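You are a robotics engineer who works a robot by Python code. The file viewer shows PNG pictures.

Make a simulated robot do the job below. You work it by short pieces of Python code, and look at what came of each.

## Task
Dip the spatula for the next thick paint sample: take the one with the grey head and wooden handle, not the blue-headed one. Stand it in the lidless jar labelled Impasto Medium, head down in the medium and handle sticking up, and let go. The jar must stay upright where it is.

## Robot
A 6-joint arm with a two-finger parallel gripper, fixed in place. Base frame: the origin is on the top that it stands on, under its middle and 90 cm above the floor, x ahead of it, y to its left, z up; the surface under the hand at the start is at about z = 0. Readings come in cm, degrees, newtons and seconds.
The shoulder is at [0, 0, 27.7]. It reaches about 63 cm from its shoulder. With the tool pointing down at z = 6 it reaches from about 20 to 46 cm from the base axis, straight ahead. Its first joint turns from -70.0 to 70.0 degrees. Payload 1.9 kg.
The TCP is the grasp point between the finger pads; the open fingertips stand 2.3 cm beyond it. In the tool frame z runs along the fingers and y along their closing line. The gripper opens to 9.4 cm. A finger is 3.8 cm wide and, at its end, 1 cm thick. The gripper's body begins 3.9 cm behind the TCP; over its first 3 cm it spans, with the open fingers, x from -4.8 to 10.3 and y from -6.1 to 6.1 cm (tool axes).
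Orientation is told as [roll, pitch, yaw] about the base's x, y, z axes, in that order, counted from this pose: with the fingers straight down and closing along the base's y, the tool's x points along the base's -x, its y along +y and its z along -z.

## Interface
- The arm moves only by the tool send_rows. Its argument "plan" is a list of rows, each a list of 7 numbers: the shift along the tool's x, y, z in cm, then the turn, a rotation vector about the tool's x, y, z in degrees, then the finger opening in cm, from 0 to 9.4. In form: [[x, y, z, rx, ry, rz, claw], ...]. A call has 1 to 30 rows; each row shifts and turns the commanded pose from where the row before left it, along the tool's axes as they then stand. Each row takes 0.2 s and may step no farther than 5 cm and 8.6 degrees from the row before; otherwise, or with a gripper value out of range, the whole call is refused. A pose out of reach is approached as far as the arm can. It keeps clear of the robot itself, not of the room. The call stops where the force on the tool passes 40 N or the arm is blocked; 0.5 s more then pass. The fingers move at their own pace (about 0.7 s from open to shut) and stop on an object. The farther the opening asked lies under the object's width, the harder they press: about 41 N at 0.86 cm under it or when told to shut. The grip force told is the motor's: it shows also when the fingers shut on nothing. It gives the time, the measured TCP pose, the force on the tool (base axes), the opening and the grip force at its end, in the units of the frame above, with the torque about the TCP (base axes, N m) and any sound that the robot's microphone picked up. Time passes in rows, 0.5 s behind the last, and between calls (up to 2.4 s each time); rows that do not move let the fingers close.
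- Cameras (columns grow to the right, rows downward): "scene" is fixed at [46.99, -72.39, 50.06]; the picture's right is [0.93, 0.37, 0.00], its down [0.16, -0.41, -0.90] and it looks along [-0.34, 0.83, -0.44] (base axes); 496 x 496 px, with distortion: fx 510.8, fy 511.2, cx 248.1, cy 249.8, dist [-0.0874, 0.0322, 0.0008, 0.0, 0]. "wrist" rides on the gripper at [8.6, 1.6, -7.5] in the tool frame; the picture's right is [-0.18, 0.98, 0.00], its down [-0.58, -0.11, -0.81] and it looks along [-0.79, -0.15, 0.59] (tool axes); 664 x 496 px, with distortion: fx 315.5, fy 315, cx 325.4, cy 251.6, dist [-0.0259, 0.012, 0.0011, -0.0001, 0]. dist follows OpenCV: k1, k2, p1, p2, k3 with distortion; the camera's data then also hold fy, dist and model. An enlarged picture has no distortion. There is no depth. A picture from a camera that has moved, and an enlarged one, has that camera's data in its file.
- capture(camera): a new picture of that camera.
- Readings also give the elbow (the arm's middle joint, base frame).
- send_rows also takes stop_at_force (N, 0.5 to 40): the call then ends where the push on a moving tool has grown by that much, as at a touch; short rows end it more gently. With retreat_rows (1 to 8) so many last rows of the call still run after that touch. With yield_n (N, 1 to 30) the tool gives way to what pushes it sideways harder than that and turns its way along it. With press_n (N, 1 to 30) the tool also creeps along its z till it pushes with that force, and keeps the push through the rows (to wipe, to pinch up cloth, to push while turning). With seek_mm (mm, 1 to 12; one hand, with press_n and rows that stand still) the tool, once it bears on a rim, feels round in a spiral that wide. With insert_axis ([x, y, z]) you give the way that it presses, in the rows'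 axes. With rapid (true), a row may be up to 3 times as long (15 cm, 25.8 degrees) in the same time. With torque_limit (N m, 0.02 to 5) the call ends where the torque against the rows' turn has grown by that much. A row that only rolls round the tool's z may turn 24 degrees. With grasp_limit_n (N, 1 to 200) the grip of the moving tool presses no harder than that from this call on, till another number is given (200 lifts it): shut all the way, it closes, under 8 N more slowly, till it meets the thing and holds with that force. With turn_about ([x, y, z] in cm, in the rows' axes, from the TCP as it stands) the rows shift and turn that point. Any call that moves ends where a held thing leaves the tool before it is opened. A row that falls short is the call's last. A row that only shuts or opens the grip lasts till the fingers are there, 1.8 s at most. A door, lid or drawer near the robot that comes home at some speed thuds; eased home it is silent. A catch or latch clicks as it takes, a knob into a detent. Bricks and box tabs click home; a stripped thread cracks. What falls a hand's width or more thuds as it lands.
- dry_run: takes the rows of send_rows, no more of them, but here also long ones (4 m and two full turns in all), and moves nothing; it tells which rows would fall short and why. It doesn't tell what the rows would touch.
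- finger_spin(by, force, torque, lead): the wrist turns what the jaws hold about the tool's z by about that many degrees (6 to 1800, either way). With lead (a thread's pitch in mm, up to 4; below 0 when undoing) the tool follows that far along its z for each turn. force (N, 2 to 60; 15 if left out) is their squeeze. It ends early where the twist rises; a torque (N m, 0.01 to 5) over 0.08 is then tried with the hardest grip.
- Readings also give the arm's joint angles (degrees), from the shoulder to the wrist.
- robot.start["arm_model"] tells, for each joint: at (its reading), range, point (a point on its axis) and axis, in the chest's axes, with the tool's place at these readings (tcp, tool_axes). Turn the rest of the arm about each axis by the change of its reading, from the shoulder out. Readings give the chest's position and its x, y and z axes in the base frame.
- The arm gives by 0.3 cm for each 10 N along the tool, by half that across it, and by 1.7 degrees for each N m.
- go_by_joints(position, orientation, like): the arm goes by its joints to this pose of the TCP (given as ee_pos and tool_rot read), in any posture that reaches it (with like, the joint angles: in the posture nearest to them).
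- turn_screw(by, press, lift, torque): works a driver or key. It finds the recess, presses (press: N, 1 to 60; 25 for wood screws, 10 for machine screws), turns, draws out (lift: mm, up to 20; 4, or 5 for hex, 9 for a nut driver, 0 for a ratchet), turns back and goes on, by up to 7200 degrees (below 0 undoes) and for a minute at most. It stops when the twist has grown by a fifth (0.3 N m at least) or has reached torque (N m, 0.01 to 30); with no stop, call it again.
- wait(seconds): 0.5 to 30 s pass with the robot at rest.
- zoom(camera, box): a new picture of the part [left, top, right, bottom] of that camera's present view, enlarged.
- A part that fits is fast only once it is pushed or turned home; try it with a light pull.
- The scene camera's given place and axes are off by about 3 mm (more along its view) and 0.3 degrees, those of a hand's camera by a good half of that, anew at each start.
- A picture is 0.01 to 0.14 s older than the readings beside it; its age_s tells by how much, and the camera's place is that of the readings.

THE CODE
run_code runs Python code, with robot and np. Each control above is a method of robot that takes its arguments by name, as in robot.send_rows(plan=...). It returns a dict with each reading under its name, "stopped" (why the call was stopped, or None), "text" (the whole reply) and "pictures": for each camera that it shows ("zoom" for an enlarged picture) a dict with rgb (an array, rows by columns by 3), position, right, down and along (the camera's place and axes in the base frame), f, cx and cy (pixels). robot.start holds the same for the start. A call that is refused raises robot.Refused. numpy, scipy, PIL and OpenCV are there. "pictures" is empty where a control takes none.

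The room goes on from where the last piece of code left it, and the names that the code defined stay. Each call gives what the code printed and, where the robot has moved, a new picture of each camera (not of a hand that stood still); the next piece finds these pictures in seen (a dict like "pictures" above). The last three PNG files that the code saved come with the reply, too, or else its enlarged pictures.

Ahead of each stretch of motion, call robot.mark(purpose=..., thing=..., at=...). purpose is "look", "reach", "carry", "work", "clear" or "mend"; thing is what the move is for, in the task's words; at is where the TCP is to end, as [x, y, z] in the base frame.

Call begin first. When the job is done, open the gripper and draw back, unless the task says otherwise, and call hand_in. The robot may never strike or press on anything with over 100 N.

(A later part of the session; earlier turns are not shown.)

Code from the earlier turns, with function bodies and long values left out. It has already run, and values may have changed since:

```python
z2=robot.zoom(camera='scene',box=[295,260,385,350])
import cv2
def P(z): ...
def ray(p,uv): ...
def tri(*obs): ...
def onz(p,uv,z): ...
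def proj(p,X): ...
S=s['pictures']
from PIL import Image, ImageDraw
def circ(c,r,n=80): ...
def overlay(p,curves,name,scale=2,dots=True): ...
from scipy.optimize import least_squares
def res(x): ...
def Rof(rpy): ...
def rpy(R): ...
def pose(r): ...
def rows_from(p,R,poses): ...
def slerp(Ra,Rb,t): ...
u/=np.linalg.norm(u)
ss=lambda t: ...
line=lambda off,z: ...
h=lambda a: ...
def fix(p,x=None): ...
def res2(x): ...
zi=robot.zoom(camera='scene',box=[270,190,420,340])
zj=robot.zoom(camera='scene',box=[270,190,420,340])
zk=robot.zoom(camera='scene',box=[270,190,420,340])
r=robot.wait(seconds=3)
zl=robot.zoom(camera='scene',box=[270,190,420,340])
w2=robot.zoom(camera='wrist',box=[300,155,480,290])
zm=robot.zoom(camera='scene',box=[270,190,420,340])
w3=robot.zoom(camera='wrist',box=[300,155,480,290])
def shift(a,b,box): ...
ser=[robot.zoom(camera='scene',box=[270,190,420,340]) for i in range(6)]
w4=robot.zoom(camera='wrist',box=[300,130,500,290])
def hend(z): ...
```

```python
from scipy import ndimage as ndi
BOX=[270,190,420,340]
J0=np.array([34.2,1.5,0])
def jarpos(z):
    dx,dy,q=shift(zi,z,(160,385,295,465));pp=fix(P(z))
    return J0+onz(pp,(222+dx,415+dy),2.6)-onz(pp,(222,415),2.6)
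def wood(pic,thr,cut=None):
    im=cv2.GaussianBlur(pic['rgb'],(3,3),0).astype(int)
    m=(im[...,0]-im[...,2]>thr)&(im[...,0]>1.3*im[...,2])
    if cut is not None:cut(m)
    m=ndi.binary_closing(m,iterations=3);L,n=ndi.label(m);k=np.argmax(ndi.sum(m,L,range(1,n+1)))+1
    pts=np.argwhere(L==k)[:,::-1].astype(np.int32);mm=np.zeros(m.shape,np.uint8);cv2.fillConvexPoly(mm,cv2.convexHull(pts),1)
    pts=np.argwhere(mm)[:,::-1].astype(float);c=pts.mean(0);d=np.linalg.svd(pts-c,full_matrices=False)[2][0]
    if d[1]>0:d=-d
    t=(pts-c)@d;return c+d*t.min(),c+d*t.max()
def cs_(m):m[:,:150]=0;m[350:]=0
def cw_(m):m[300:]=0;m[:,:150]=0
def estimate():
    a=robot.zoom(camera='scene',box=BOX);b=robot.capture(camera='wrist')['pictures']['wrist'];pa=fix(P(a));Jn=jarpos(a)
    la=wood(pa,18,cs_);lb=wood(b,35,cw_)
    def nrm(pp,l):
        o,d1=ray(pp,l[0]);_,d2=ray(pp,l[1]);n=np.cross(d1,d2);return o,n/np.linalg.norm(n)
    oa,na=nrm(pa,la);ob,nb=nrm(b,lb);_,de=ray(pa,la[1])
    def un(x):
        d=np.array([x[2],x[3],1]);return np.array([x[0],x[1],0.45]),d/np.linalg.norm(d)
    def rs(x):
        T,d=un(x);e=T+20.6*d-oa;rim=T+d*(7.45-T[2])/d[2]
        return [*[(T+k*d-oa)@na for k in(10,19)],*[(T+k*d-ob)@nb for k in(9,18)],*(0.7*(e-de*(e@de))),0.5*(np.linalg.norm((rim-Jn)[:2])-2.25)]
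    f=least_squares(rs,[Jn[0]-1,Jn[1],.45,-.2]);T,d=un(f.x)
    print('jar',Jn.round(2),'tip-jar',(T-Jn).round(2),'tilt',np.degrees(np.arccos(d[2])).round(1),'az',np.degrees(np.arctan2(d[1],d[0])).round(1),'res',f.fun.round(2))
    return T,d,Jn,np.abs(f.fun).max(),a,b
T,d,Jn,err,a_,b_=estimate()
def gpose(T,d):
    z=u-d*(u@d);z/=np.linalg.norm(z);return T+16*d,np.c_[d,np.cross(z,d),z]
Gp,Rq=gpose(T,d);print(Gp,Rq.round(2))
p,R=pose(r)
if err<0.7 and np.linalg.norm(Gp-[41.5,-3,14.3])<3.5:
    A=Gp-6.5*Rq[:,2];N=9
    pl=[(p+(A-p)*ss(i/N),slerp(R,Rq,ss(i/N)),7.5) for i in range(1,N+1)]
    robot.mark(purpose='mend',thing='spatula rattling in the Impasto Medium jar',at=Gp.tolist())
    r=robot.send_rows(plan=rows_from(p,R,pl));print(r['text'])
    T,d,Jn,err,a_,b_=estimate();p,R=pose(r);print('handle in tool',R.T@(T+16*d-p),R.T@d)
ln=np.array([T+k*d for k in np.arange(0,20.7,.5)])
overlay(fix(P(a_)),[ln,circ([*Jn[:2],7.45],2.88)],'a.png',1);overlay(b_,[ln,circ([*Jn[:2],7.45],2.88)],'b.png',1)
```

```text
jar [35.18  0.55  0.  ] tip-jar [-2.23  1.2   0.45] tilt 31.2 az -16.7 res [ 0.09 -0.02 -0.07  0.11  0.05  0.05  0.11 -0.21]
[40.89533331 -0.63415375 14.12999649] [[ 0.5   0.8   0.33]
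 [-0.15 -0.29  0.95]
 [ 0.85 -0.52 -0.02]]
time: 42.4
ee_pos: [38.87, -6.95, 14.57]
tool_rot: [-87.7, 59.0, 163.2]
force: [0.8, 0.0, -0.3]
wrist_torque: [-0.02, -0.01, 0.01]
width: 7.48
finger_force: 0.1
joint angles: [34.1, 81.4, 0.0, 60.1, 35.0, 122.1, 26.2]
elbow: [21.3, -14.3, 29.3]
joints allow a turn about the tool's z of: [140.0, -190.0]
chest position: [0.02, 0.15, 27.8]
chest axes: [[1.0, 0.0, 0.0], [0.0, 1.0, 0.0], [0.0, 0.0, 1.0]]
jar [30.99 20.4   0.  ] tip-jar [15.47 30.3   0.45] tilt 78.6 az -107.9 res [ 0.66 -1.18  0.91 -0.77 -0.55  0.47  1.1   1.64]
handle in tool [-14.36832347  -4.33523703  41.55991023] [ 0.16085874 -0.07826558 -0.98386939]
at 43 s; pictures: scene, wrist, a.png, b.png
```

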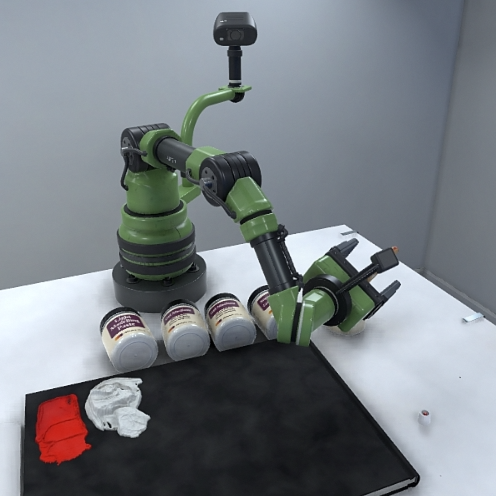

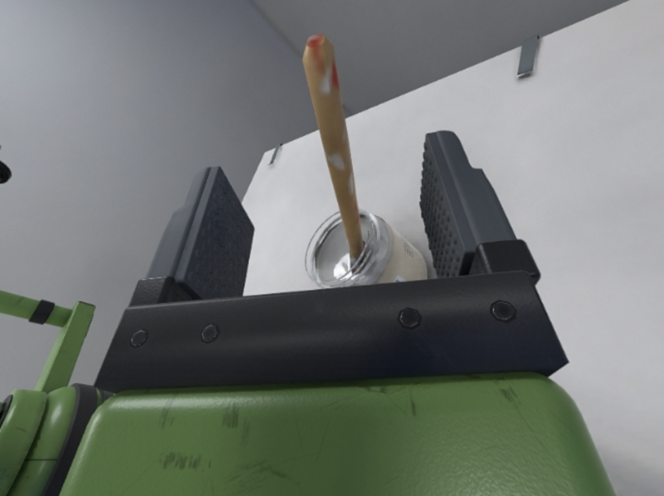

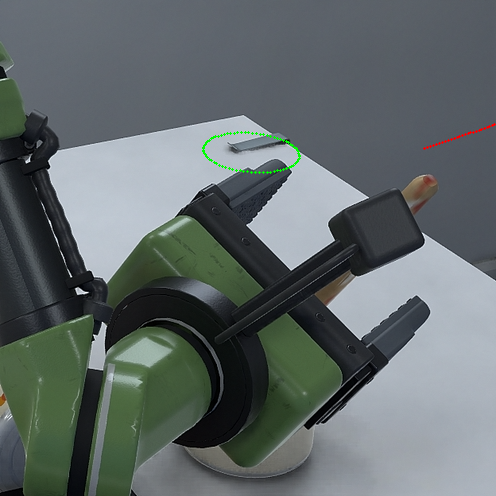

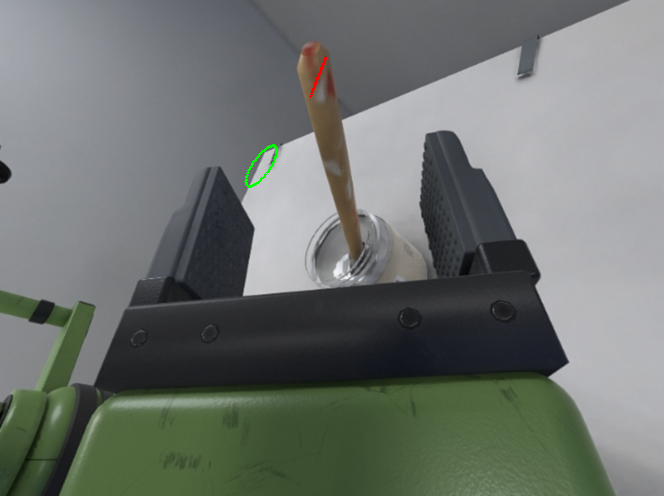

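```python
def est2(a,b):
    pa=fix(P(a));lb=wood(b,35,cw_);ob,dn=ray(b,lb[0]);_,dend=ray(b,lb[1])
    try: oa,de=ray(pa,hend(a))
    except Exception: de=None
    def un(x):
        d=np.array([x[2],x[3],1]);return np.array([x[0],x[1],0.45]),d/np.linalg.norm(d)
    perp=lambda e,d:e-d*(e@d)
    def rs(x):
        T,d=un(x);o=[*perp(T+6.4*d-ob,dn),*perp(T+20.8*d-ob,dend)]
        if de is not None:o+=[*(0.6*perp(T+20.0*d-oa,de))]
        return o
    f=least_squares(rs,[33,1.5,.55,-.2]);T,d=un(f.x)
    print('tip',T.round(2),'tilt',np.degrees(np.arccos(d[2])).round(1),'az',np.degrees(np.arctan2(d[1],d[0])).round(1),'res',np.abs(f.fun).max().round(2),'in tool',(R.T@(T+16*d-p)).round(2),(R.T@d).round(2))
    return T,d,np.abs(f.fun).max()
p,R=pose(r)
est2(a_,b_)
Es=[]
for i in range(2):
    a_=robot.zoom(camera='scene',box=BOX);b_=robot.capture(camera='wrist')['pictures']['wrist'];Es.append(est2(a_,b_))
T=np.mean([e[0] for e in Es],0);d=np.mean([e[1] for e in Es],0);d/=np.linalg.norm(d);err=max(e[2] for e in Es)
Gp,Rq=gpose(T,d);loc=R.T@(Gp-p)
overlay(b_,[np.array([T+k*d for k in np.arange(0,20.7,.5)])],'b.png',1)
if err<0.8 and abs(loc[1])<2 and 3.5<loc[2]<9.5 and (R.T@d)[0]>0.97:
    A=Gp-0.5*Rq[:,2];N=5
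    pl=[(p+(A-p)*ss(i/N),slerp(R,Rq,ss(i/N)),[7.5,7.5,6.5,5,4][i-1]) for i in range(1,N+1)]
    robot.mark(purpose='mend',thing='spatula rattling in the Impasto Medium jar',at=A.tolist())
    r=robot.send_rows(plan=rows_from(p,R,pl));print(r['text'])
    p,R=pose(r);bb=r['pictures']['wrist'];lb=wood(bb,30,cw_)
    o,de=ray(bb,lb[1]);ot=R.T@(o-p);dt=R.T@de;e=ot+dt*(4.8-ot[0])/dt[0];print('end in tool',e)
    Image.fromarray(bb['rgb']).save('a.png')
    if abs(e[1])<0.9 and -2.2<e[2]<2.2 and r['stopped'] is None:
        r=robot.send_rows(plan=[[0,0,0,0,0,0,0]],grasp_limit_n=20);print(r['text'])
```

```text
tip [36.33 16.7   0.45] tilt 42.3 az -61.9 res 0.51 in tool [-2.82 -0.83 14.27] [ 0.88  0.05 -0.47]
tip [38.68 17.21  0.45] tilt 42.6 az -67.5 res 0.82 in tool [-2.17  0.35 14.72] [ 0.85  0.01 -0.52]
tip [40.16 19.54  0.45] tilt 42.6 az -72.0 res 1.32 in tool [-2.13  0.32 16.87] [ 0.83 -0.03 -0.56]
at 46 s; pictures: b.png
```

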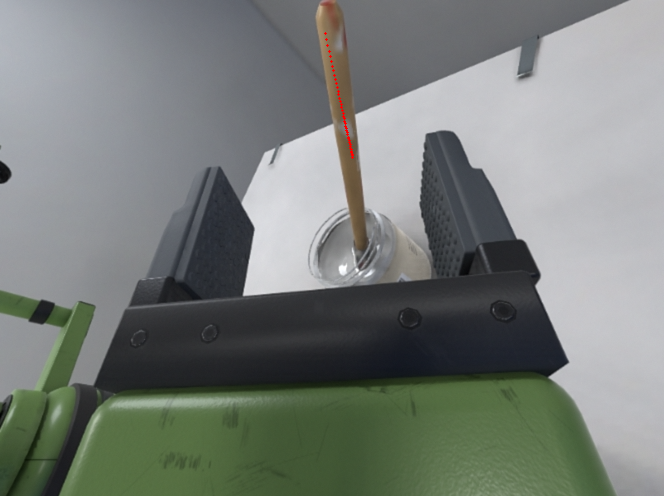

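```python
def wood(pic,thr,cut=None):
    im=cv2.GaussianBlur(pic['rgb'],(3,3),0).astype(int)
    m=(im[...,0]-im[...,2]>thr)&(im[...,0]>1.42*im[...,2])
    if cut is not None:cut(m)
    m=ndi.binary_opening(m,iterations=2);L,n=ndi.label(m);sz=ndi.sum(m,L,range(1,n+1));m=np.isin(L,1+np.nonzero(sz>120)[0])
    pts=np.argwhere(m)[:,::-1].astype(np.int32);mm=np.zeros(m.shape,np.uint8);cv2.fillConvexPoly(mm,cv2.convexHull(pts),1)
    pts=np.argwhere(mm)[:,::-1].astype(float);c=pts.mean(0);d=np.linalg.svd(pts-c,full_matrices=False)[2][0]
    if d[1]>0:d=-d
    t=(pts-c)@d;return c+d*t.min(),c+d*t.max()
def est3(b):
    lb=wood(b,30,cw_);ob,dn=ray(b,lb[0]);_,dend=ray(b,lb[1])
    def un(x):
        d=np.array([x[2],x[3],1]);return np.array([x[0],x[1],x[4]]),d/np.linalg.norm(d)
    perp=lambda e,d:e-d*(e@d)
    def rs(x):
        T,d=un(x);hd=d[:2]/np.linalg.norm(d[:2]);rim=T+d*(7.45-T[2])/d[2]
        return [*perp(T+6.6*d-ob,dn),*perp(T+20.8*d-ob,dend),*(0.5*(T[:2]-Jn[:2]+2.1*hd)),*(0.5*(rim[:2]-Jn[:2]-2.25*hd)),x[4]-0.5]
    f=least_squares(rs,[33,1.5,.55,-.2,.5]);T,d=un(f.x)
    print(np.round(lb).tolist(),'tip',T.round(2),'tilt',np.degrees(np.arccos(d[2])).round(1),'az',np.degrees(np.arctan2(d[1],d[0])).round(1),'res',np.abs(f.fun).max().round(2),'in tool',(R.T@(T+16*d-p)).round(2),(R.T@d).round(2))
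    return T,d,np.abs(f.fun).max()
p,R=pose(r)
Jn=onz(b_,(346,247),7.45)+[0.2,-0.1,0];print(Jn)
est3(b_)
Es=[]
for i in range(3):
    b_=robot.capture(camera='wrist')['pictures']['wrist'];Es.append(est3(b_))
T=np.mean([e[0] for e in Es],0);d=np.mean([e[1] for e in Es],0);d/=np.linalg.norm(d);err=max(e[2] for e in Es)
Gp,Rq=gpose(T,d);loc=R.T@(Gp-p)
overlay(b_,[np.array([T+k*d for k in np.arange(0,20.7,.5)]),circ([*Jn[:2],7.45],2.88)],'b.png',1)
if err<0.8 and abs(loc[1])<2 and 3.5<loc[2]<11 and (R.T@d)[0]>0.95:
    A=Gp-0.5*Rq[:,2];N=5
    pl=[(p+(A-p)*ss(i/N),slerp(R,Rq,ss(i/N)),[7.5,7.5,6.5,5,4][i-1]) for i in range(1,N+1)]
    robot.mark(purpose='mend',thing='spatula rattling in the Impasto Medium jar',at=A.tolist())
    r=robot.send_rows(plan=rows_from(p,R,pl));print(r['text'])
    p,R=pose(r);bb=r['pictures']['wrist'];lb=wood(bb,30,cw_)
    o,de=ray(bb,lb[1]);ot=R.T@(o-p);dt=R.T@de;e=ot+dt*(4.8-ot[0])/dt[0];print('end in tool',e)
    Image.fromarray(bb['rgb']).save('a.png')
    if abs(e[1])<0.9 and -2.2<e[2]<2.2 and r['stopped'] is None:
        r=robot.send_rows(plan=[[0,0,0,0,0,0,0]],grasp_limit_n=20);print(r['text'])
```

```text
[36.61662485 -0.63287087  7.45      ]
[[361.0, 247.0], [327.0, -0.0]] tip [34.32  0.48  0.61] tilt 30.0 az -23.0 res 0.37 in tool [0.66 1.1  4.98] [ 1.   -0.02 -0.05]
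[[363.0, 249.0], [330.0, 20.0]] tip [34.51  0.8   0.62] tilt 30.6 az -32.7 res 0.3 in tool [0.58 1.17 3.98] [ 0.99 -0.02 -0.14]
[[363.0, 248.0], [337.0, 18.0]] tip [34.51  0.85  0.63] tilt 31.2 az -32.5 res 0.3 in tool [0.58 1.3  4.01] [ 0.99 -0.01 -0.14]
[[363.0, 246.0], [333.0, 17.0]] tip [34.58  0.9   0.63] tilt 30.8 az -32.5 res 0.33 in tool [0.61 1.24 4.1 ] [ 0.99 -0.01 -0.14]
time: 50.6
ee_pos: [41.34, -3.88, 14.15]
tool_rot: [-100.5, 59.1, 147.6]
force: [-0.6, -0.3, 0.8]
wrist_torque: [0.0, -0.01, 0.02]
width: 3.98
finger_force: 0.1
joint angles: [28.9, 84.6, 0.0, 59.8, 47.2, 120.7, 24.9]
elbow: [23.01, -12.38, 27.74]
joints allow a turn about the tool's z of: [140.0, -190.0]
chest position: [0.02, 0.15, 27.8]
chest axes: [[1.0, 0.0, 0.0], [0.0, 1.0, 0.0], [0.0, 0.0, 1.0]]
Traceback (most recent call last):
  File "code25", line 36, in <module>
    p,R=pose(r);bb=r['pictures']['wrist'];lb=wood(bb,30,cw_)
                   ~~~~~~~~~~~~~^^^^^^^^^
KeyError: 'wrist'
at 51 s; pictures: scene, wrist, b.png
```

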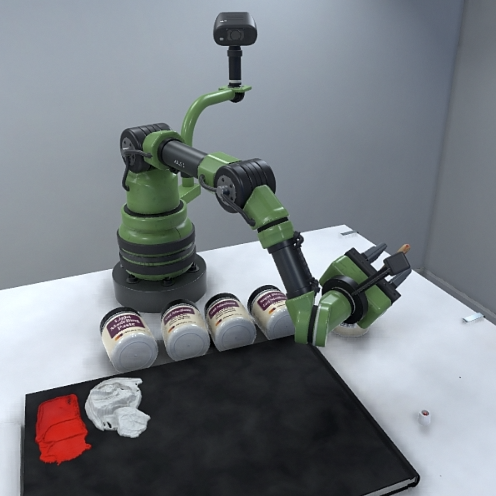

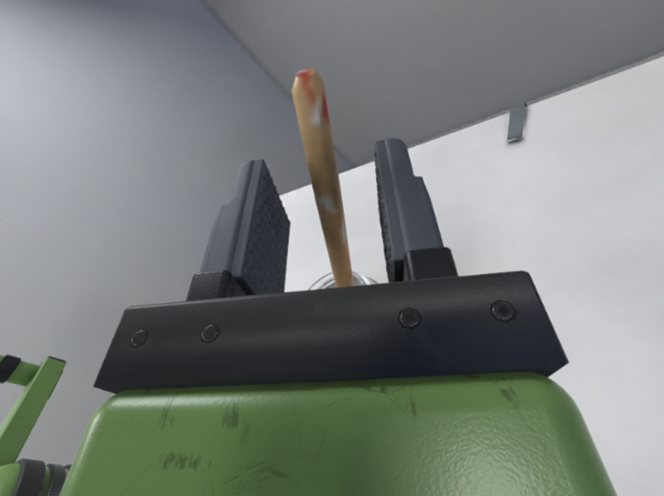

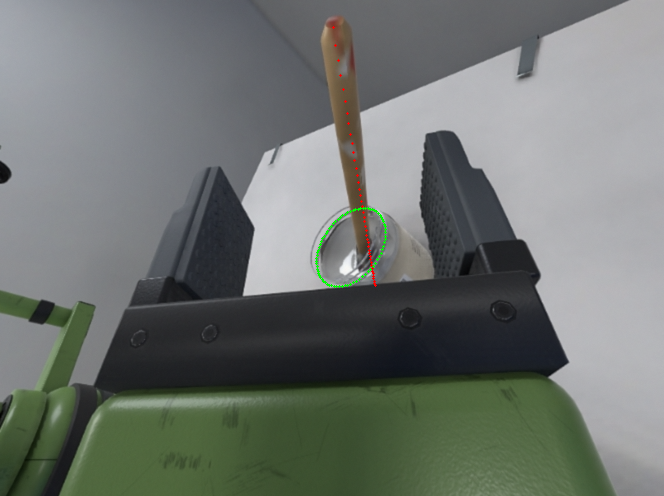

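```python
BOX2=[300,190,450,340]
def endpos():
    a=robot.zoom(camera='scene',box=BOX2);b=robot.capture(camera='wrist')['pictures']['wrist']
    lb=wood(b,30,cw_);dd=(lb[1]-lb[0])/np.linalg.norm(lb[1]-lb[0])
    X,e=tri((fix(P(a)),hend(a)),(b,lb[1]-16*dd));loc=R.T@(X-p);print('end',X,e,'in tool',loc.round(2))
    return loc,max(e),a,b
p,R=pose(r)
loc,e,a_,b_=endpos()
if e<0.7 and abs(loc[1])<1.5 and -2.5<loc[2]<6:
    dz=0.8*loc[2]-0.3;dy=0.8*loc[1];ry=-np.degrees(np.arctan(loc[2]/20))
    robot.mark(purpose='mend',thing='spatula rattling in the Impasto Medium jar',at=(p+R@[0,dy,dz]).tolist())
    if abs(dz)>0.7:
        r=robot.send_rows(plan=[[0,dy/2,dz/2,0,ry/2,0,4.0]]*2);p,R=pose(r)
        loc,e,a_,b_=endpos()
    if e<0.7 and abs(loc[1])<1.2 and -2.3<loc[2]<2.3:
        r=robot.send_rows(plan=[[0,0,0,0,0,0,0]],grasp_limit_n=20)
    print(r['text'])
Image.fromarray(P(a_)['rgb']).save('a.png')
```

```text
end [44.04 -2.79 17.8 ] [np.float64(0.24), np.float64(0.24)] in tool [4.   0.02 2.4 ]
end [ 44.16 -15.16  22.39] [np.float64(0.79), np.float64(0.79)] in tool [ 10.3    1.66 -11.3 ]
time: 52.6
ee_pos: [41.83, -2.33, 14.23]
tool_rot: [-89.1, 59.8, 160.6]
force: [-0.3, 0.0, 0.8]
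wrist_torque: [-0.03, 0.0, 0.01]
width: 3.98
finger_force: 0.1
joint angles: [26.6, 82.6, 0.0, 58.6, 46.7, 114.8, 30.9]
elbow: [23.19, -11.81, 28.52]
joints allow a turn about the tool's z of: [140.0, -200.0]
chest position: [0.02, 0.15, 27.8]
chest axes: [[1.0, 0.0, 0.0], [0.0, 1.0, 0.0], [0.0, 0.0, 1.0]]
at 53 s; pictures: scene, wrist, a.png
```

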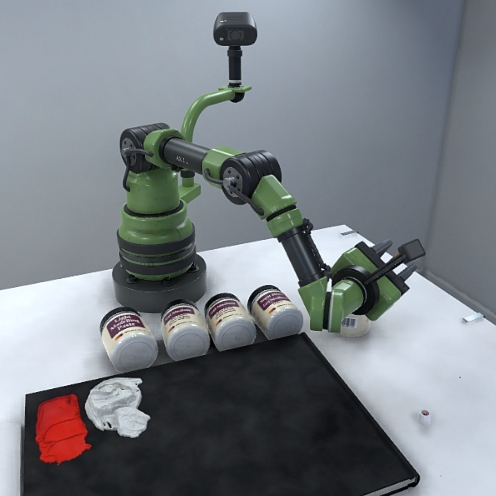

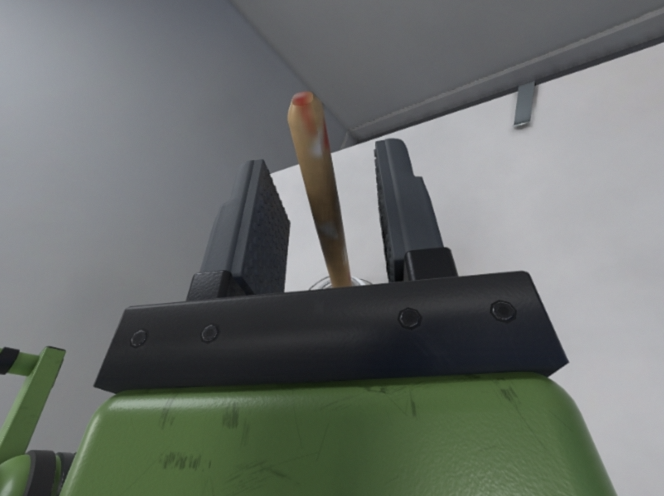

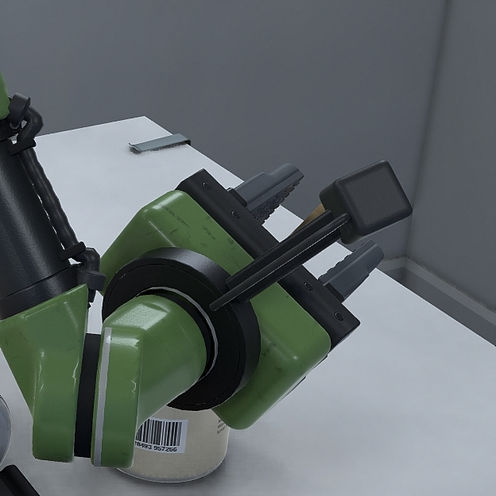

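```python
p,R=pose(r)
b_=robot.capture(camera='wrist')['pictures']['wrist'];lb=wood(b_,30,cw_);dd=(lb[1]-lb[0])/np.linalg.norm(lb[1]-lb[0])
o,de=ray(b_,lb[1]-18*dd);ot=R.T@(o-p);dt=R.T@de;e=ot+dt*(4.1-ot[0])/dt[0];print('end in tool',e)
if abs(e[1])<1.0 and -2.3<e[2]<2.2:
    r=robot.send_rows(plan=[[0,0,0,0,0,0,0]],grasp_limit_n=20);print(r['text'])
zn=robot.zoom(camera='scene',box=[300,220,430,350]);wn=robot.zoom(camera='wrist',box=[190,60,490,300])
```

```text
end in tool [4.1        0.19100812 0.99308556]
time: 54.5
ee_pos: [41.93, -2.32, 14.31]
tool_rot: [-88.9, 59.1, 160.8]
force: [-0.4, 1.1, 1.2]
mean force: [-0.47, 0.18, 0.4]
wrist_torque: [0.15, 0.18, -0.05]
width: 1.01
finger_force: 22.3
joint angles: [26.5, 82.3, 0.0, 59.0, 46.7, 114.6, 31.4]
elbow: [23.13, -11.63, 28.9]
joints allow a turn about the tool's z of: [140.0, -200.0]
chest position: [0.02, 0.15, 27.8]
chest axes: [[1.0, 0.0, 0.0], [0.0, 1.0, 0.0], [0.0, 0.0, 1.0]]
at 55 s; pictures: scene, wrist, 076_zoom.png, 077_zoom.png
```

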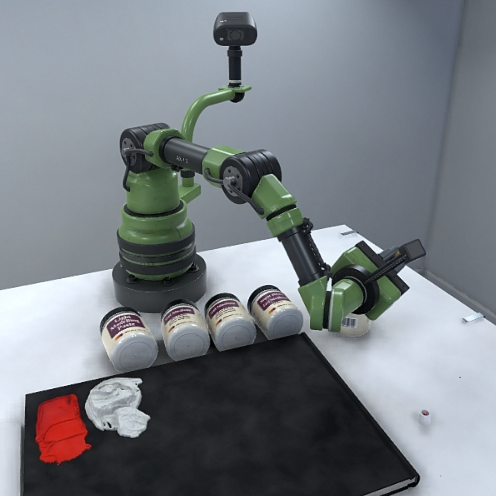

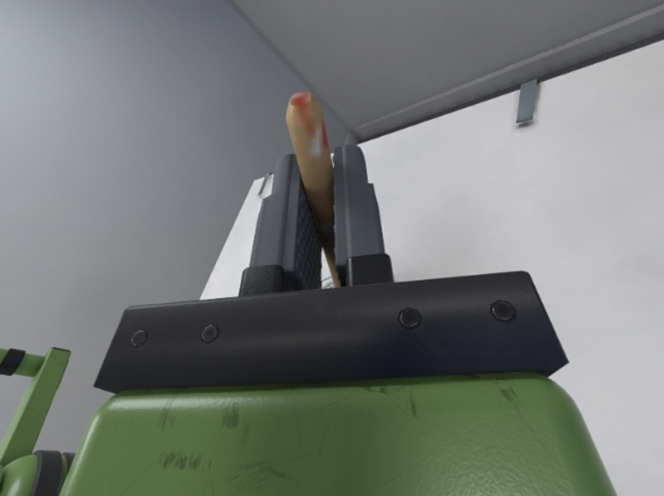

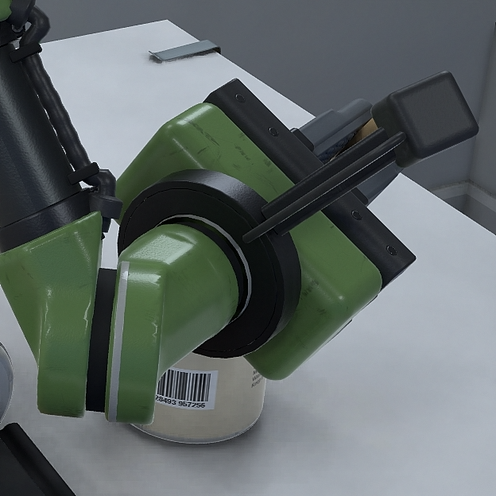

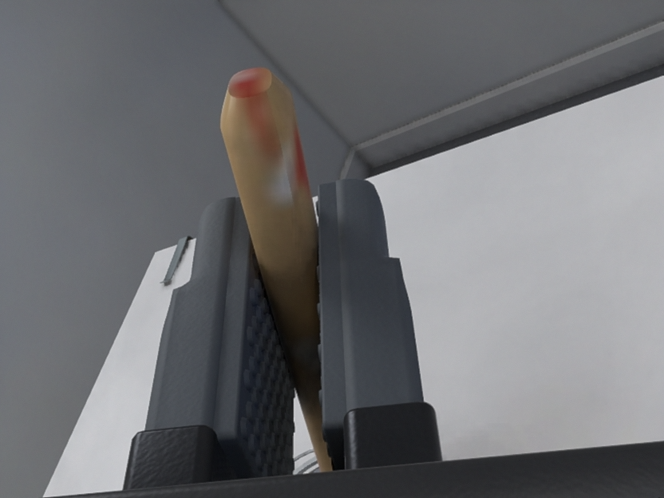

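```python
r=robot.wait(seconds=0.5);print(r['text'])
BOX3=[295,260,385,350]
zo=robot.zoom(camera='scene',box=BOX3)
def jarshift(z):
    ga=cv2.cvtColor(P(z2)['rgb'],cv2.COLOR_RGB2GRAY);gb=cv2.cvtColor(P(z)['rgb'],cv2.COLOR_RGB2GRAY);out=[]
    for box,zz in (((225,305,300,345),2.0),((190,350,335,400),0.3)):
        m=cv2.matchTemplate(gb,ga[box[1]:box[3],box[0]:box[2]],cv2.TM_CCOEFF_NORMED);m[:270]=0;_,q,_,l=cv2.minMaxLoc(m)
        c=np.array([(box[0]+box[2])/2,(box[1]+box[3])/2]);dd=np.array(l)-box[:2];pp=fix(P(z))
        out.append(onz(pp,c+dd,zz)-onz(pp,c,zz));print(dd,round(q,2),out[-1].round(2))
    return out
sh=jarshift(zo)
p,R=pose(r);print(R.round(3),'tip',p+R@[-16.2,0,0.7])
overlay(fix(P(zo)),[circ([*J0[:2],0.3],3.28),circ([*(J0+sh[1])[:2],0.3],3.28)],'a.png');overlay(fix(P(z2)),[circ([*J0[:2],0.3],3.28)],'b.png')
```

```text
time: 55.0
ee_pos: [41.93, -2.32, 14.32]
tool_rot: [-88.8, 59.1, 160.9]
force: [-0.8, 0.5, 1.4]
mean force: [-1.08, 0.83, 1.11]
wrist_torque: [0.18, 0.22, -0.06]
width: 1.01
finger_force: 22.1
joint angles: [26.5, 82.2, 0.0, 59.1, 46.7, 114.5, 31.5]
elbow: [23.13, -11.63, 28.9]
chest position: [0.02, 0.15, 27.8]
chest axes: [[1.0, 0.0, 0.0], [0.0, 1.0, 0.0], [0.0, 0.0, 1.0]]
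[48 38] 0.61 [ 1.76 -1.45  0.  ]
[59 39] 0.94 [ 2.08 -1.33  0.  ]
[[ 0.485  0.804  0.344]
 [-0.168 -0.301  0.939]
 [ 0.858 -0.513 -0.011]] tip [34.30951077  1.05944932  0.41182017]
at 55 s; pictures: scene, wrist, a.png, b.png
```

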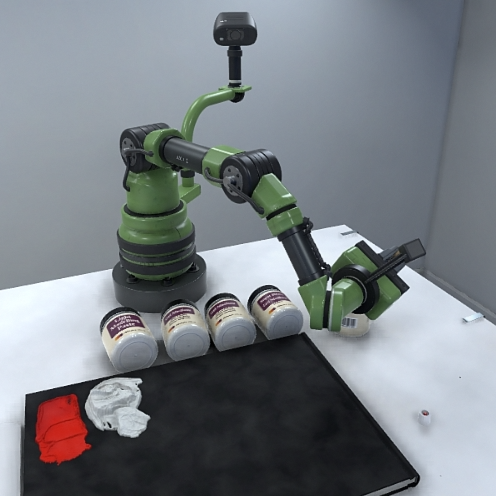

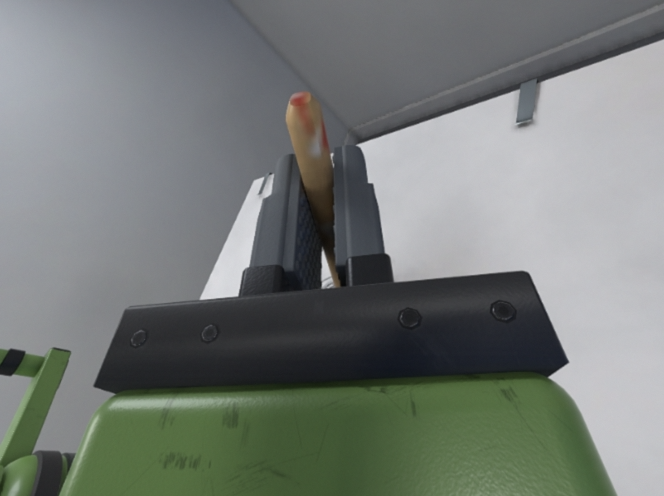

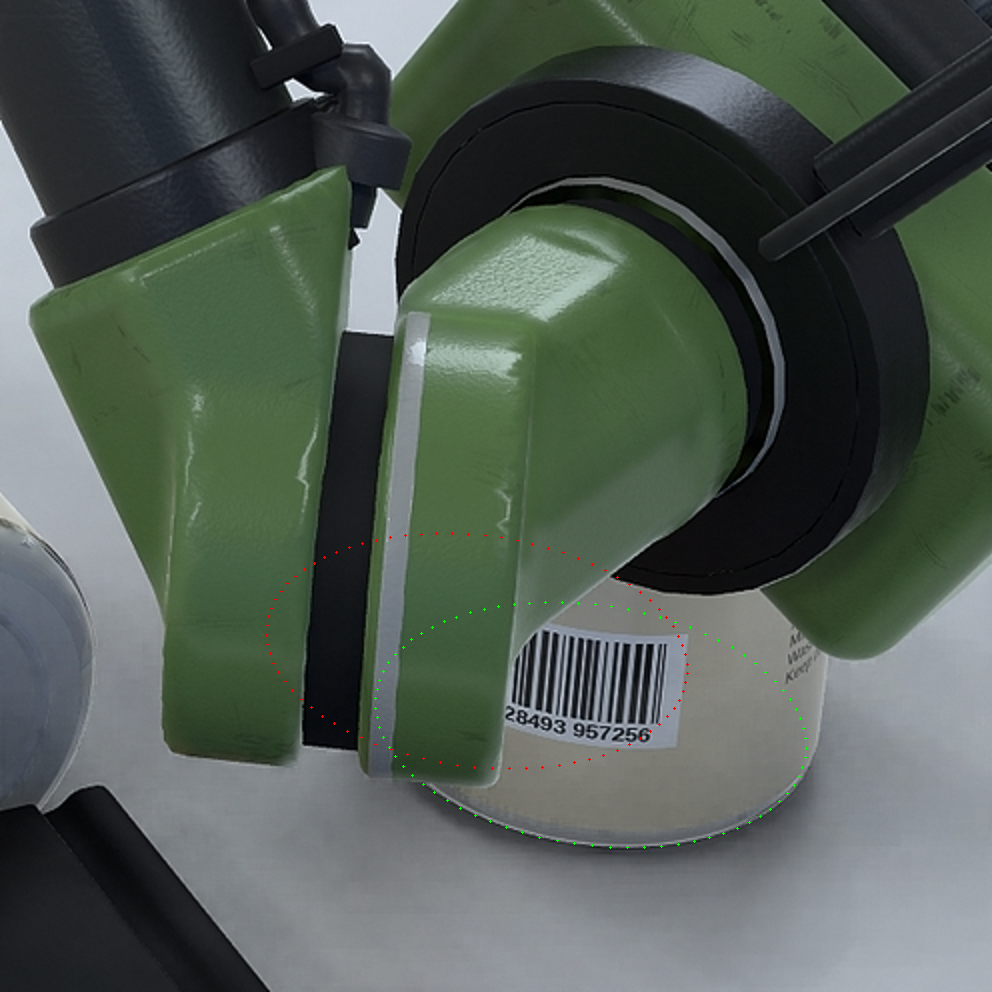

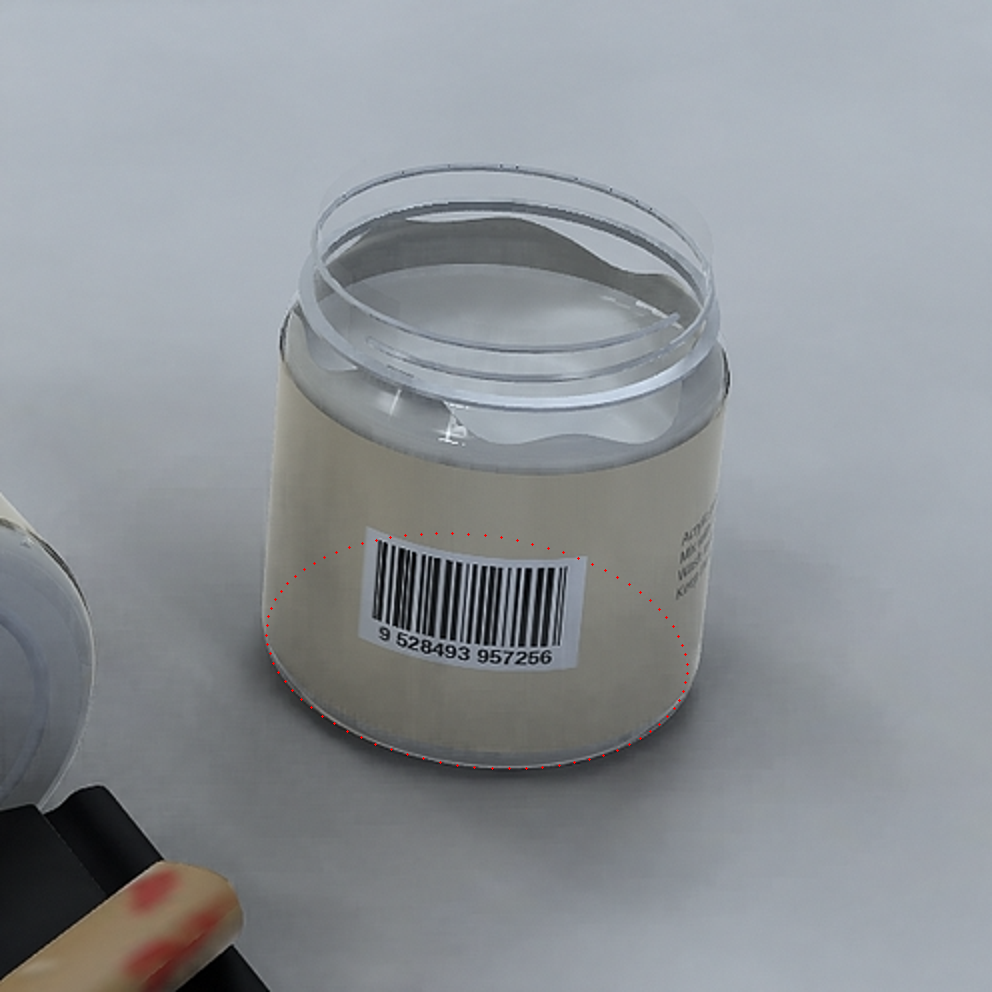

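```python
p,R=pose(r)
dv=np.array([-2.15,1.38,0]);N=10
pl=[(p+dv*ss(i/N)+[0,0,0.12*min(1,i/2)],R,0) for i in range(1,N+1)]
robot.mark(purpose='mend',thing='Impasto Medium jar, back to its place',at=(p+dv).tolist())
r=robot.send_rows(plan=rows_from(p,R,pl),stop_at_force=8,grasp_limit_n=30);print(r['text'])
zo=robot.zoom(camera='scene',box=BOX3);sh=jarshift(zo)
overlay(fix(P(zo)),[circ([*J0[:2],0.3],3.28),circ([*(J0+sh[1])[:2],0.3],3.28)],'a.png')
```

```text
time: 57.5
ee_pos: [39.74, -1.13, 14.45]
tool_rot: [-89.1, 59.4, 160.7]
force: [2.0, -0.6, 3.0]
wrist_torque: [0.08, 0.02, 0.01]
width: 0.98
finger_force: 26.2
joint angles: [26.2, 77.5, 0.0, 72.5, 47.2, 113.3, 23.2]
elbow: [22.86, -11.38, 31.0]
joints allow a turn about the tool's z of: [150.0, -190.0]
chest position: [0.02, 0.15, 27.8]
chest axes: [[1.0, 0.0, 0.0], [0.0, 1.0, 0.0], [0.0, 0.0, 1.0]]
[-7  3] 0.8 [-0.16 -0.24  0.  ]
[6 4] 0.91 [ 0.22 -0.14  0.  ]
at 58 s; pictures: scene, wrist, a.png
```

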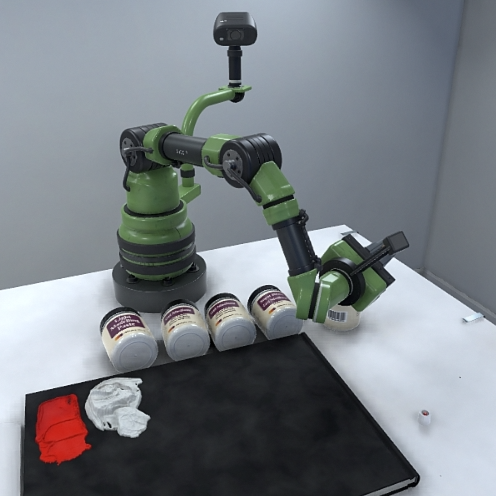

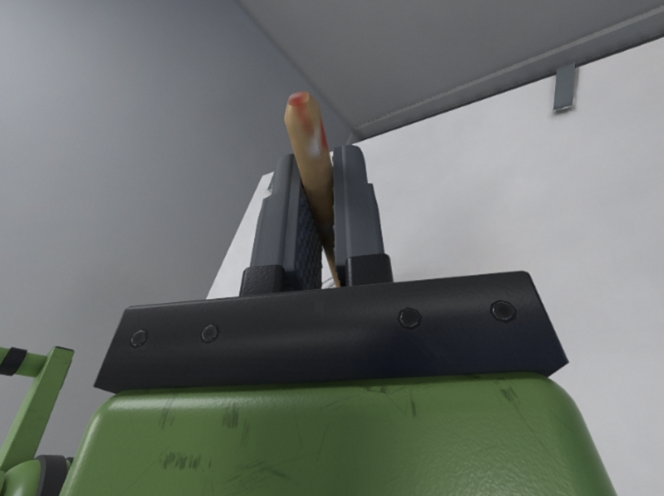

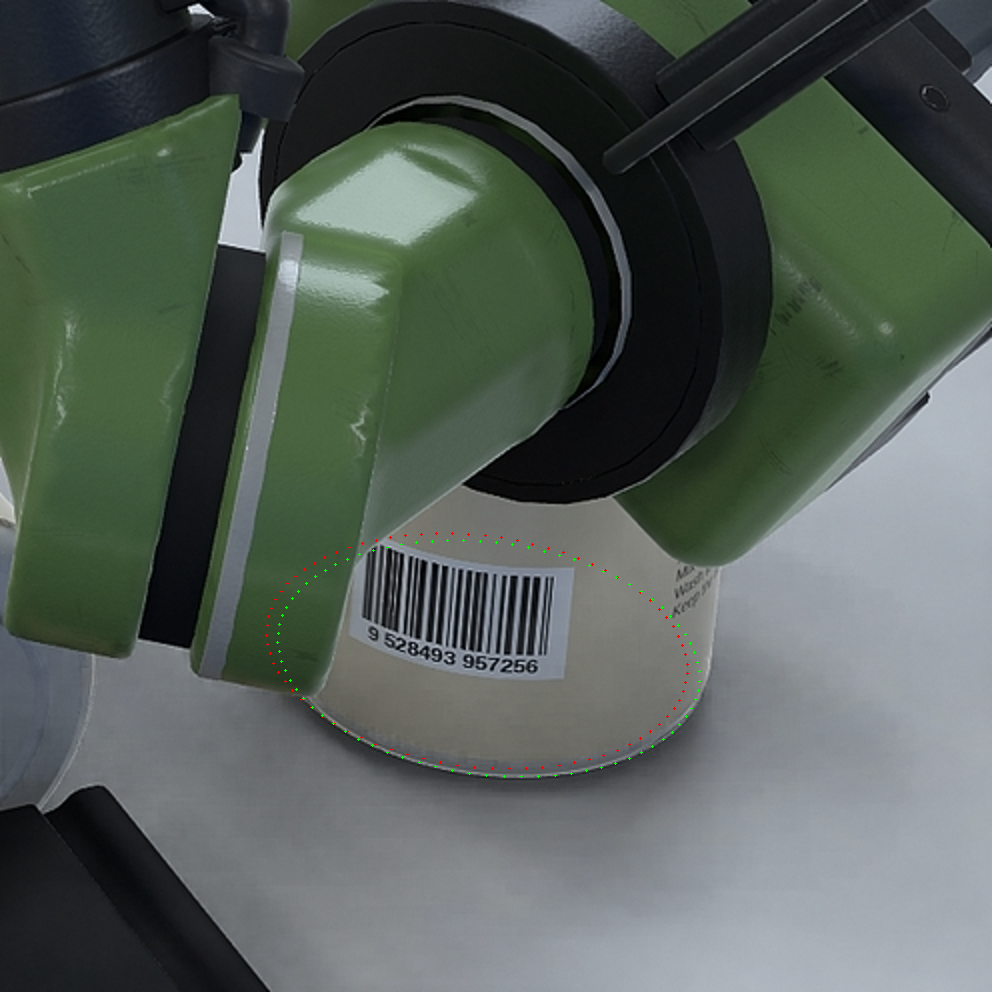

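```python
p,R=pose(r)
robot.mark(purpose='clear',thing='spatula standing in the Impasto Medium jar',at=p.tolist())
r=robot.send_rows(plan=[[0,0,0,0,0,0,1.5],[0,0,0,0,0,0,2.4],[0,0,0,0,0,0,4.5]]);print(r['text'])
ws=[]
for i in range(8):
    b_=robot.capture(camera='wrist')['pictures']['wrist'];ws.append(b_);print(np.round(wood(b_,30,cw_),1).tolist())
zo=robot.zoom(camera='scene',box=BOX3);sh=jarshift(zo)
```

```text
time: 59.3
ee_pos: [39.73, -1.12, 14.43]
tool_rot: [-89.1, 59.4, 160.8]
force: [0.8, -0.3, 0.8]
mean force: [-0.1, 0.1, 0.22]
wrist_torque: [0.04, 0.01, 0.03]
width: 4.44
finger_force: 0.1
joint angles: [26.2, 77.6, 0.0, 72.4, 47.1, 113.3, 23.2]
elbow: [22.86, -11.38, 31.0]
joints allow a turn about the tool's z of: [150.0, -190.0]
chest position: [0.02, 0.15, 27.8]
chest axes: [[1.0, 0.0, 0.0], [0.0, 1.0, 0.0], [0.0, 0.0, 1.0]]
[[349.4, 284.7], [312.9, 89.9]]
[[349.3, 284.5], [312.8, 90.0]]
[[349.8, 285.0], [313.1, 89.9]]
[[349.8, 285.0], [313.2, 90.5]]
[[349.4, 284.5], [312.9, 89.9]]
[[349.9, 285.1], [313.1, 89.9]]
[[349.5, 284.7], [313.1, 90.1]]
[[349.8, 285.0], [312.9, 90.0]]
[-7  3] 0.8 [-0.16 -0.24  0.  ]
[5 5] 0.91 [ 0.2 -0.2  0. ]
at 59 s; pictures: scene, wrist, 094_zoom.png
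```

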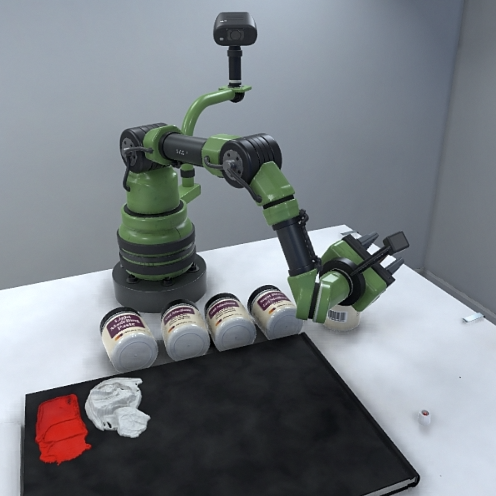

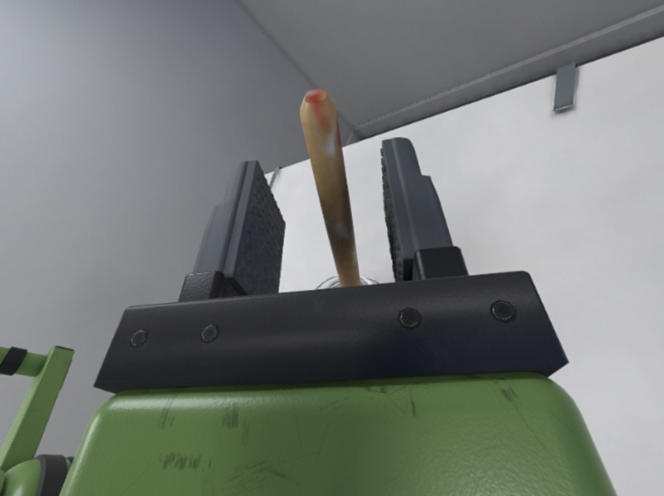

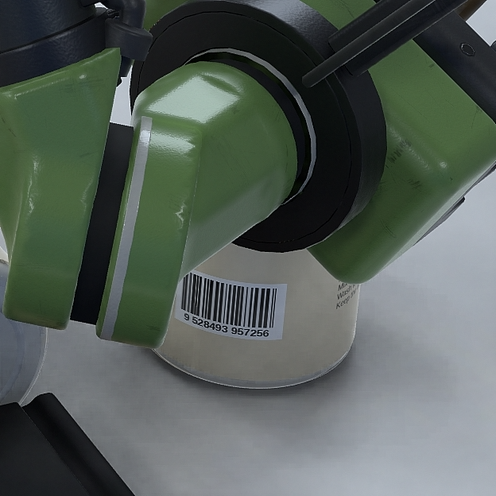

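```python
l0=np.array(wood(b_,30,cw_))
r=robot.wait(seconds=4)
b_=robot.capture(camera='wrist')['pictures']['wrist'];l1=np.array(wood(b_,30,cw_));print(l1-l0)
zo=robot.zoom(camera='scene',box=BOX3);sh=jarshift(zo)
if np.abs(l1-l0).max()<3 and np.linalg.norm(sh[1])<0.45:
    p,R=pose(r);zt=R[:,2]
    B=p-13*zt+[0,0,10];C=p-10*zt;N=10;pl=[]
    for i in range(1,N+1):
        t=ss(i/N);pl.append(((1-t)**2*p+2*t*(1-t)*C+t*t*B,R,9.4))
    robot.mark(purpose='clear',thing='spatula standing in the Impasto Medium jar',at=B.tolist())
    r=robot.send_rows(plan=rows_from(p,R,pl));print(r['text'])
    zp=robot.zoom(camera='scene',box=BOX);zo=robot.zoom(camera='scene',box=BOX3);sh=jarshift(zo)
```

```text
[[-0.55082547 -0.7100711 ]
 [ 0.07177841  0.60235615]]
[-7  3] 0.8 [-0.16 -0.24  0.  ]
[5 5] 0.91 [ 0.2 -0.2  0. ]
time: 65.9
ee_pos: [35.32, -13.25, 24.49]
tool_rot: [-89.0, 59.4, 160.9]
force: [-0.2, -0.5, 0.5]
wrist_torque: [-0.04, -0.02, 0.02]
width: 9.41
finger_force: 0.0
joint angles: [44.4, 65.7, 0.0, 65.2, 20.7, 137.8, 24.5]
elbow: [17.34, -17.11, 36.15]
joints allow a turn about the tool's z of: [140.0, -190.0]
chest position: [0.02, 0.15, 27.8]
chest axes: [[1.0, 0.0, 0.0], [0.0, 1.0, 0.0], [0.0, 0.0, 1.0]]
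[-7  3] 0.8 [-0.16 -0.24  0.  ]
[5 5] 0.91 [ 0.2 -0.2  0. ]
at 66 s; pictures: scene, wrist, 098_zoom.png, 100_zoom.png, 101_zoom.png
```

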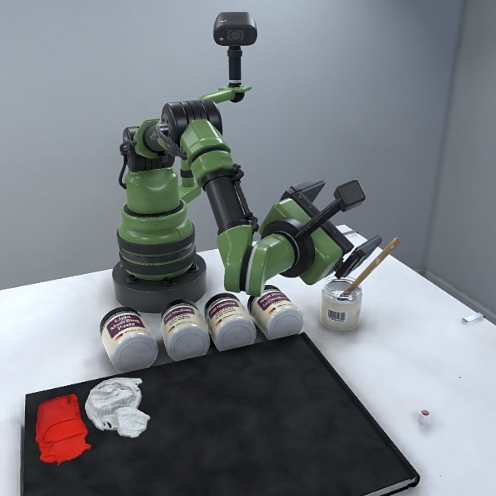

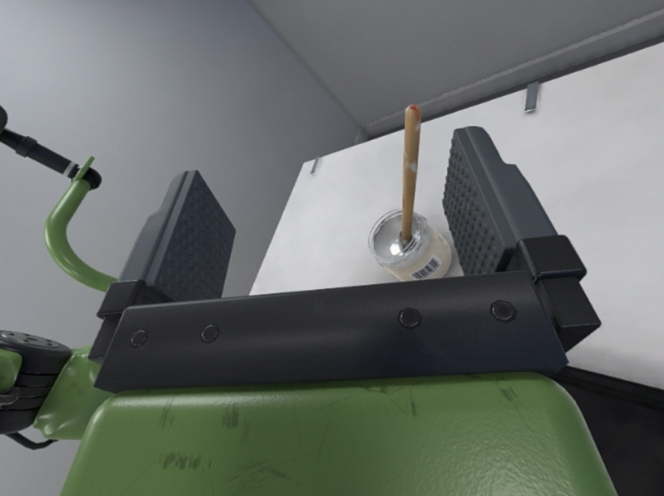

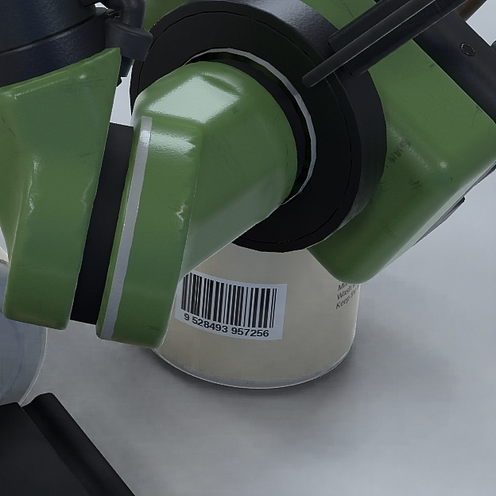

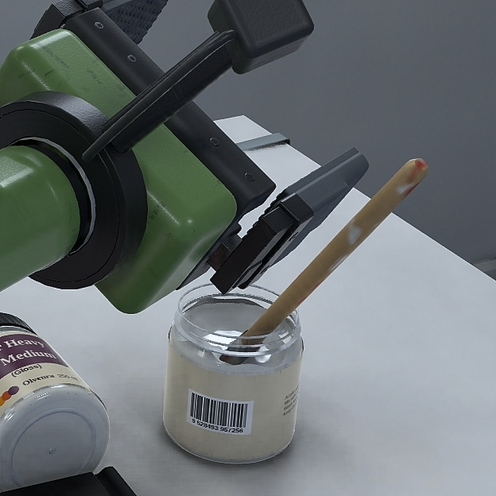

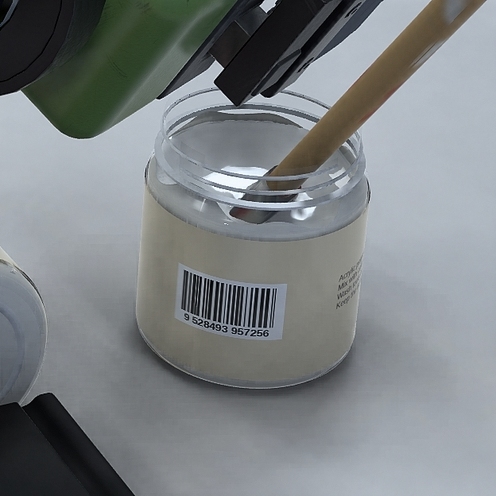

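```python
r=robot.wait(seconds=3)
zq=robot.zoom(camera='scene',box=BOX);print(hend(zp),hend(zq))
sh=jarshift(robot.zoom(camera='scene',box=BOX3))
sc=robot.capture(camera='scene')['pictures']['scene']
Image.fromarray(np.hstack([S['scene']['rgb'],sc['rgb']])).save('a.png')
```

```text
(np.float64(411.2), np.float64(170.4)) (np.float64(411.1), np.float64(170.5))
[-7  3] 0.8 [-0.16 -0.24  0.  ]
[5 5] 0.91 [ 0.2 -0.2  0. ]
at 69 s; pictures: scene, wrist, a.png
```

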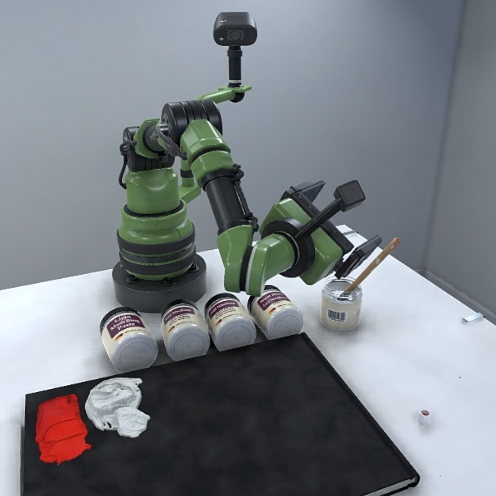

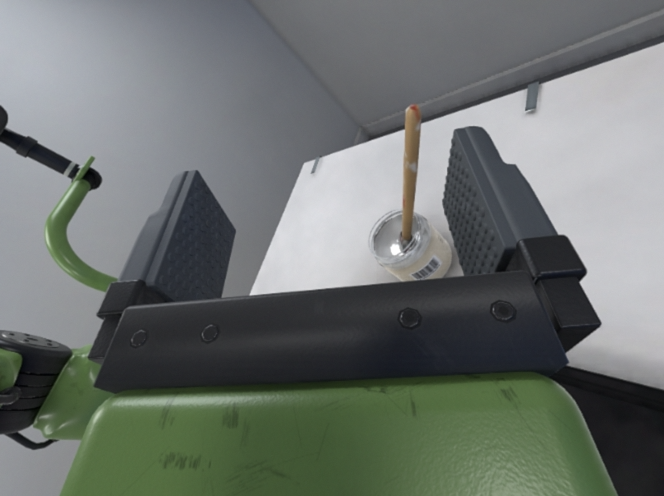

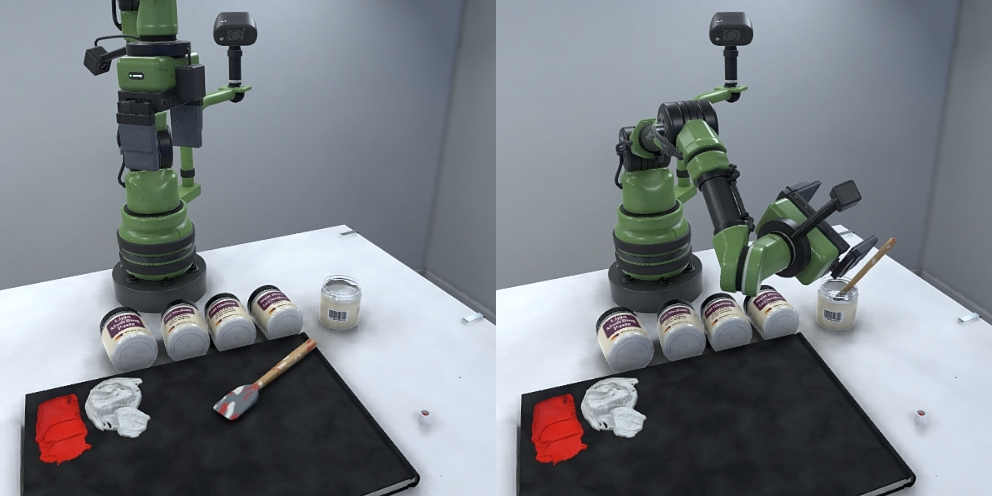

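Request:
hand_in()

```text
Handed in.
```

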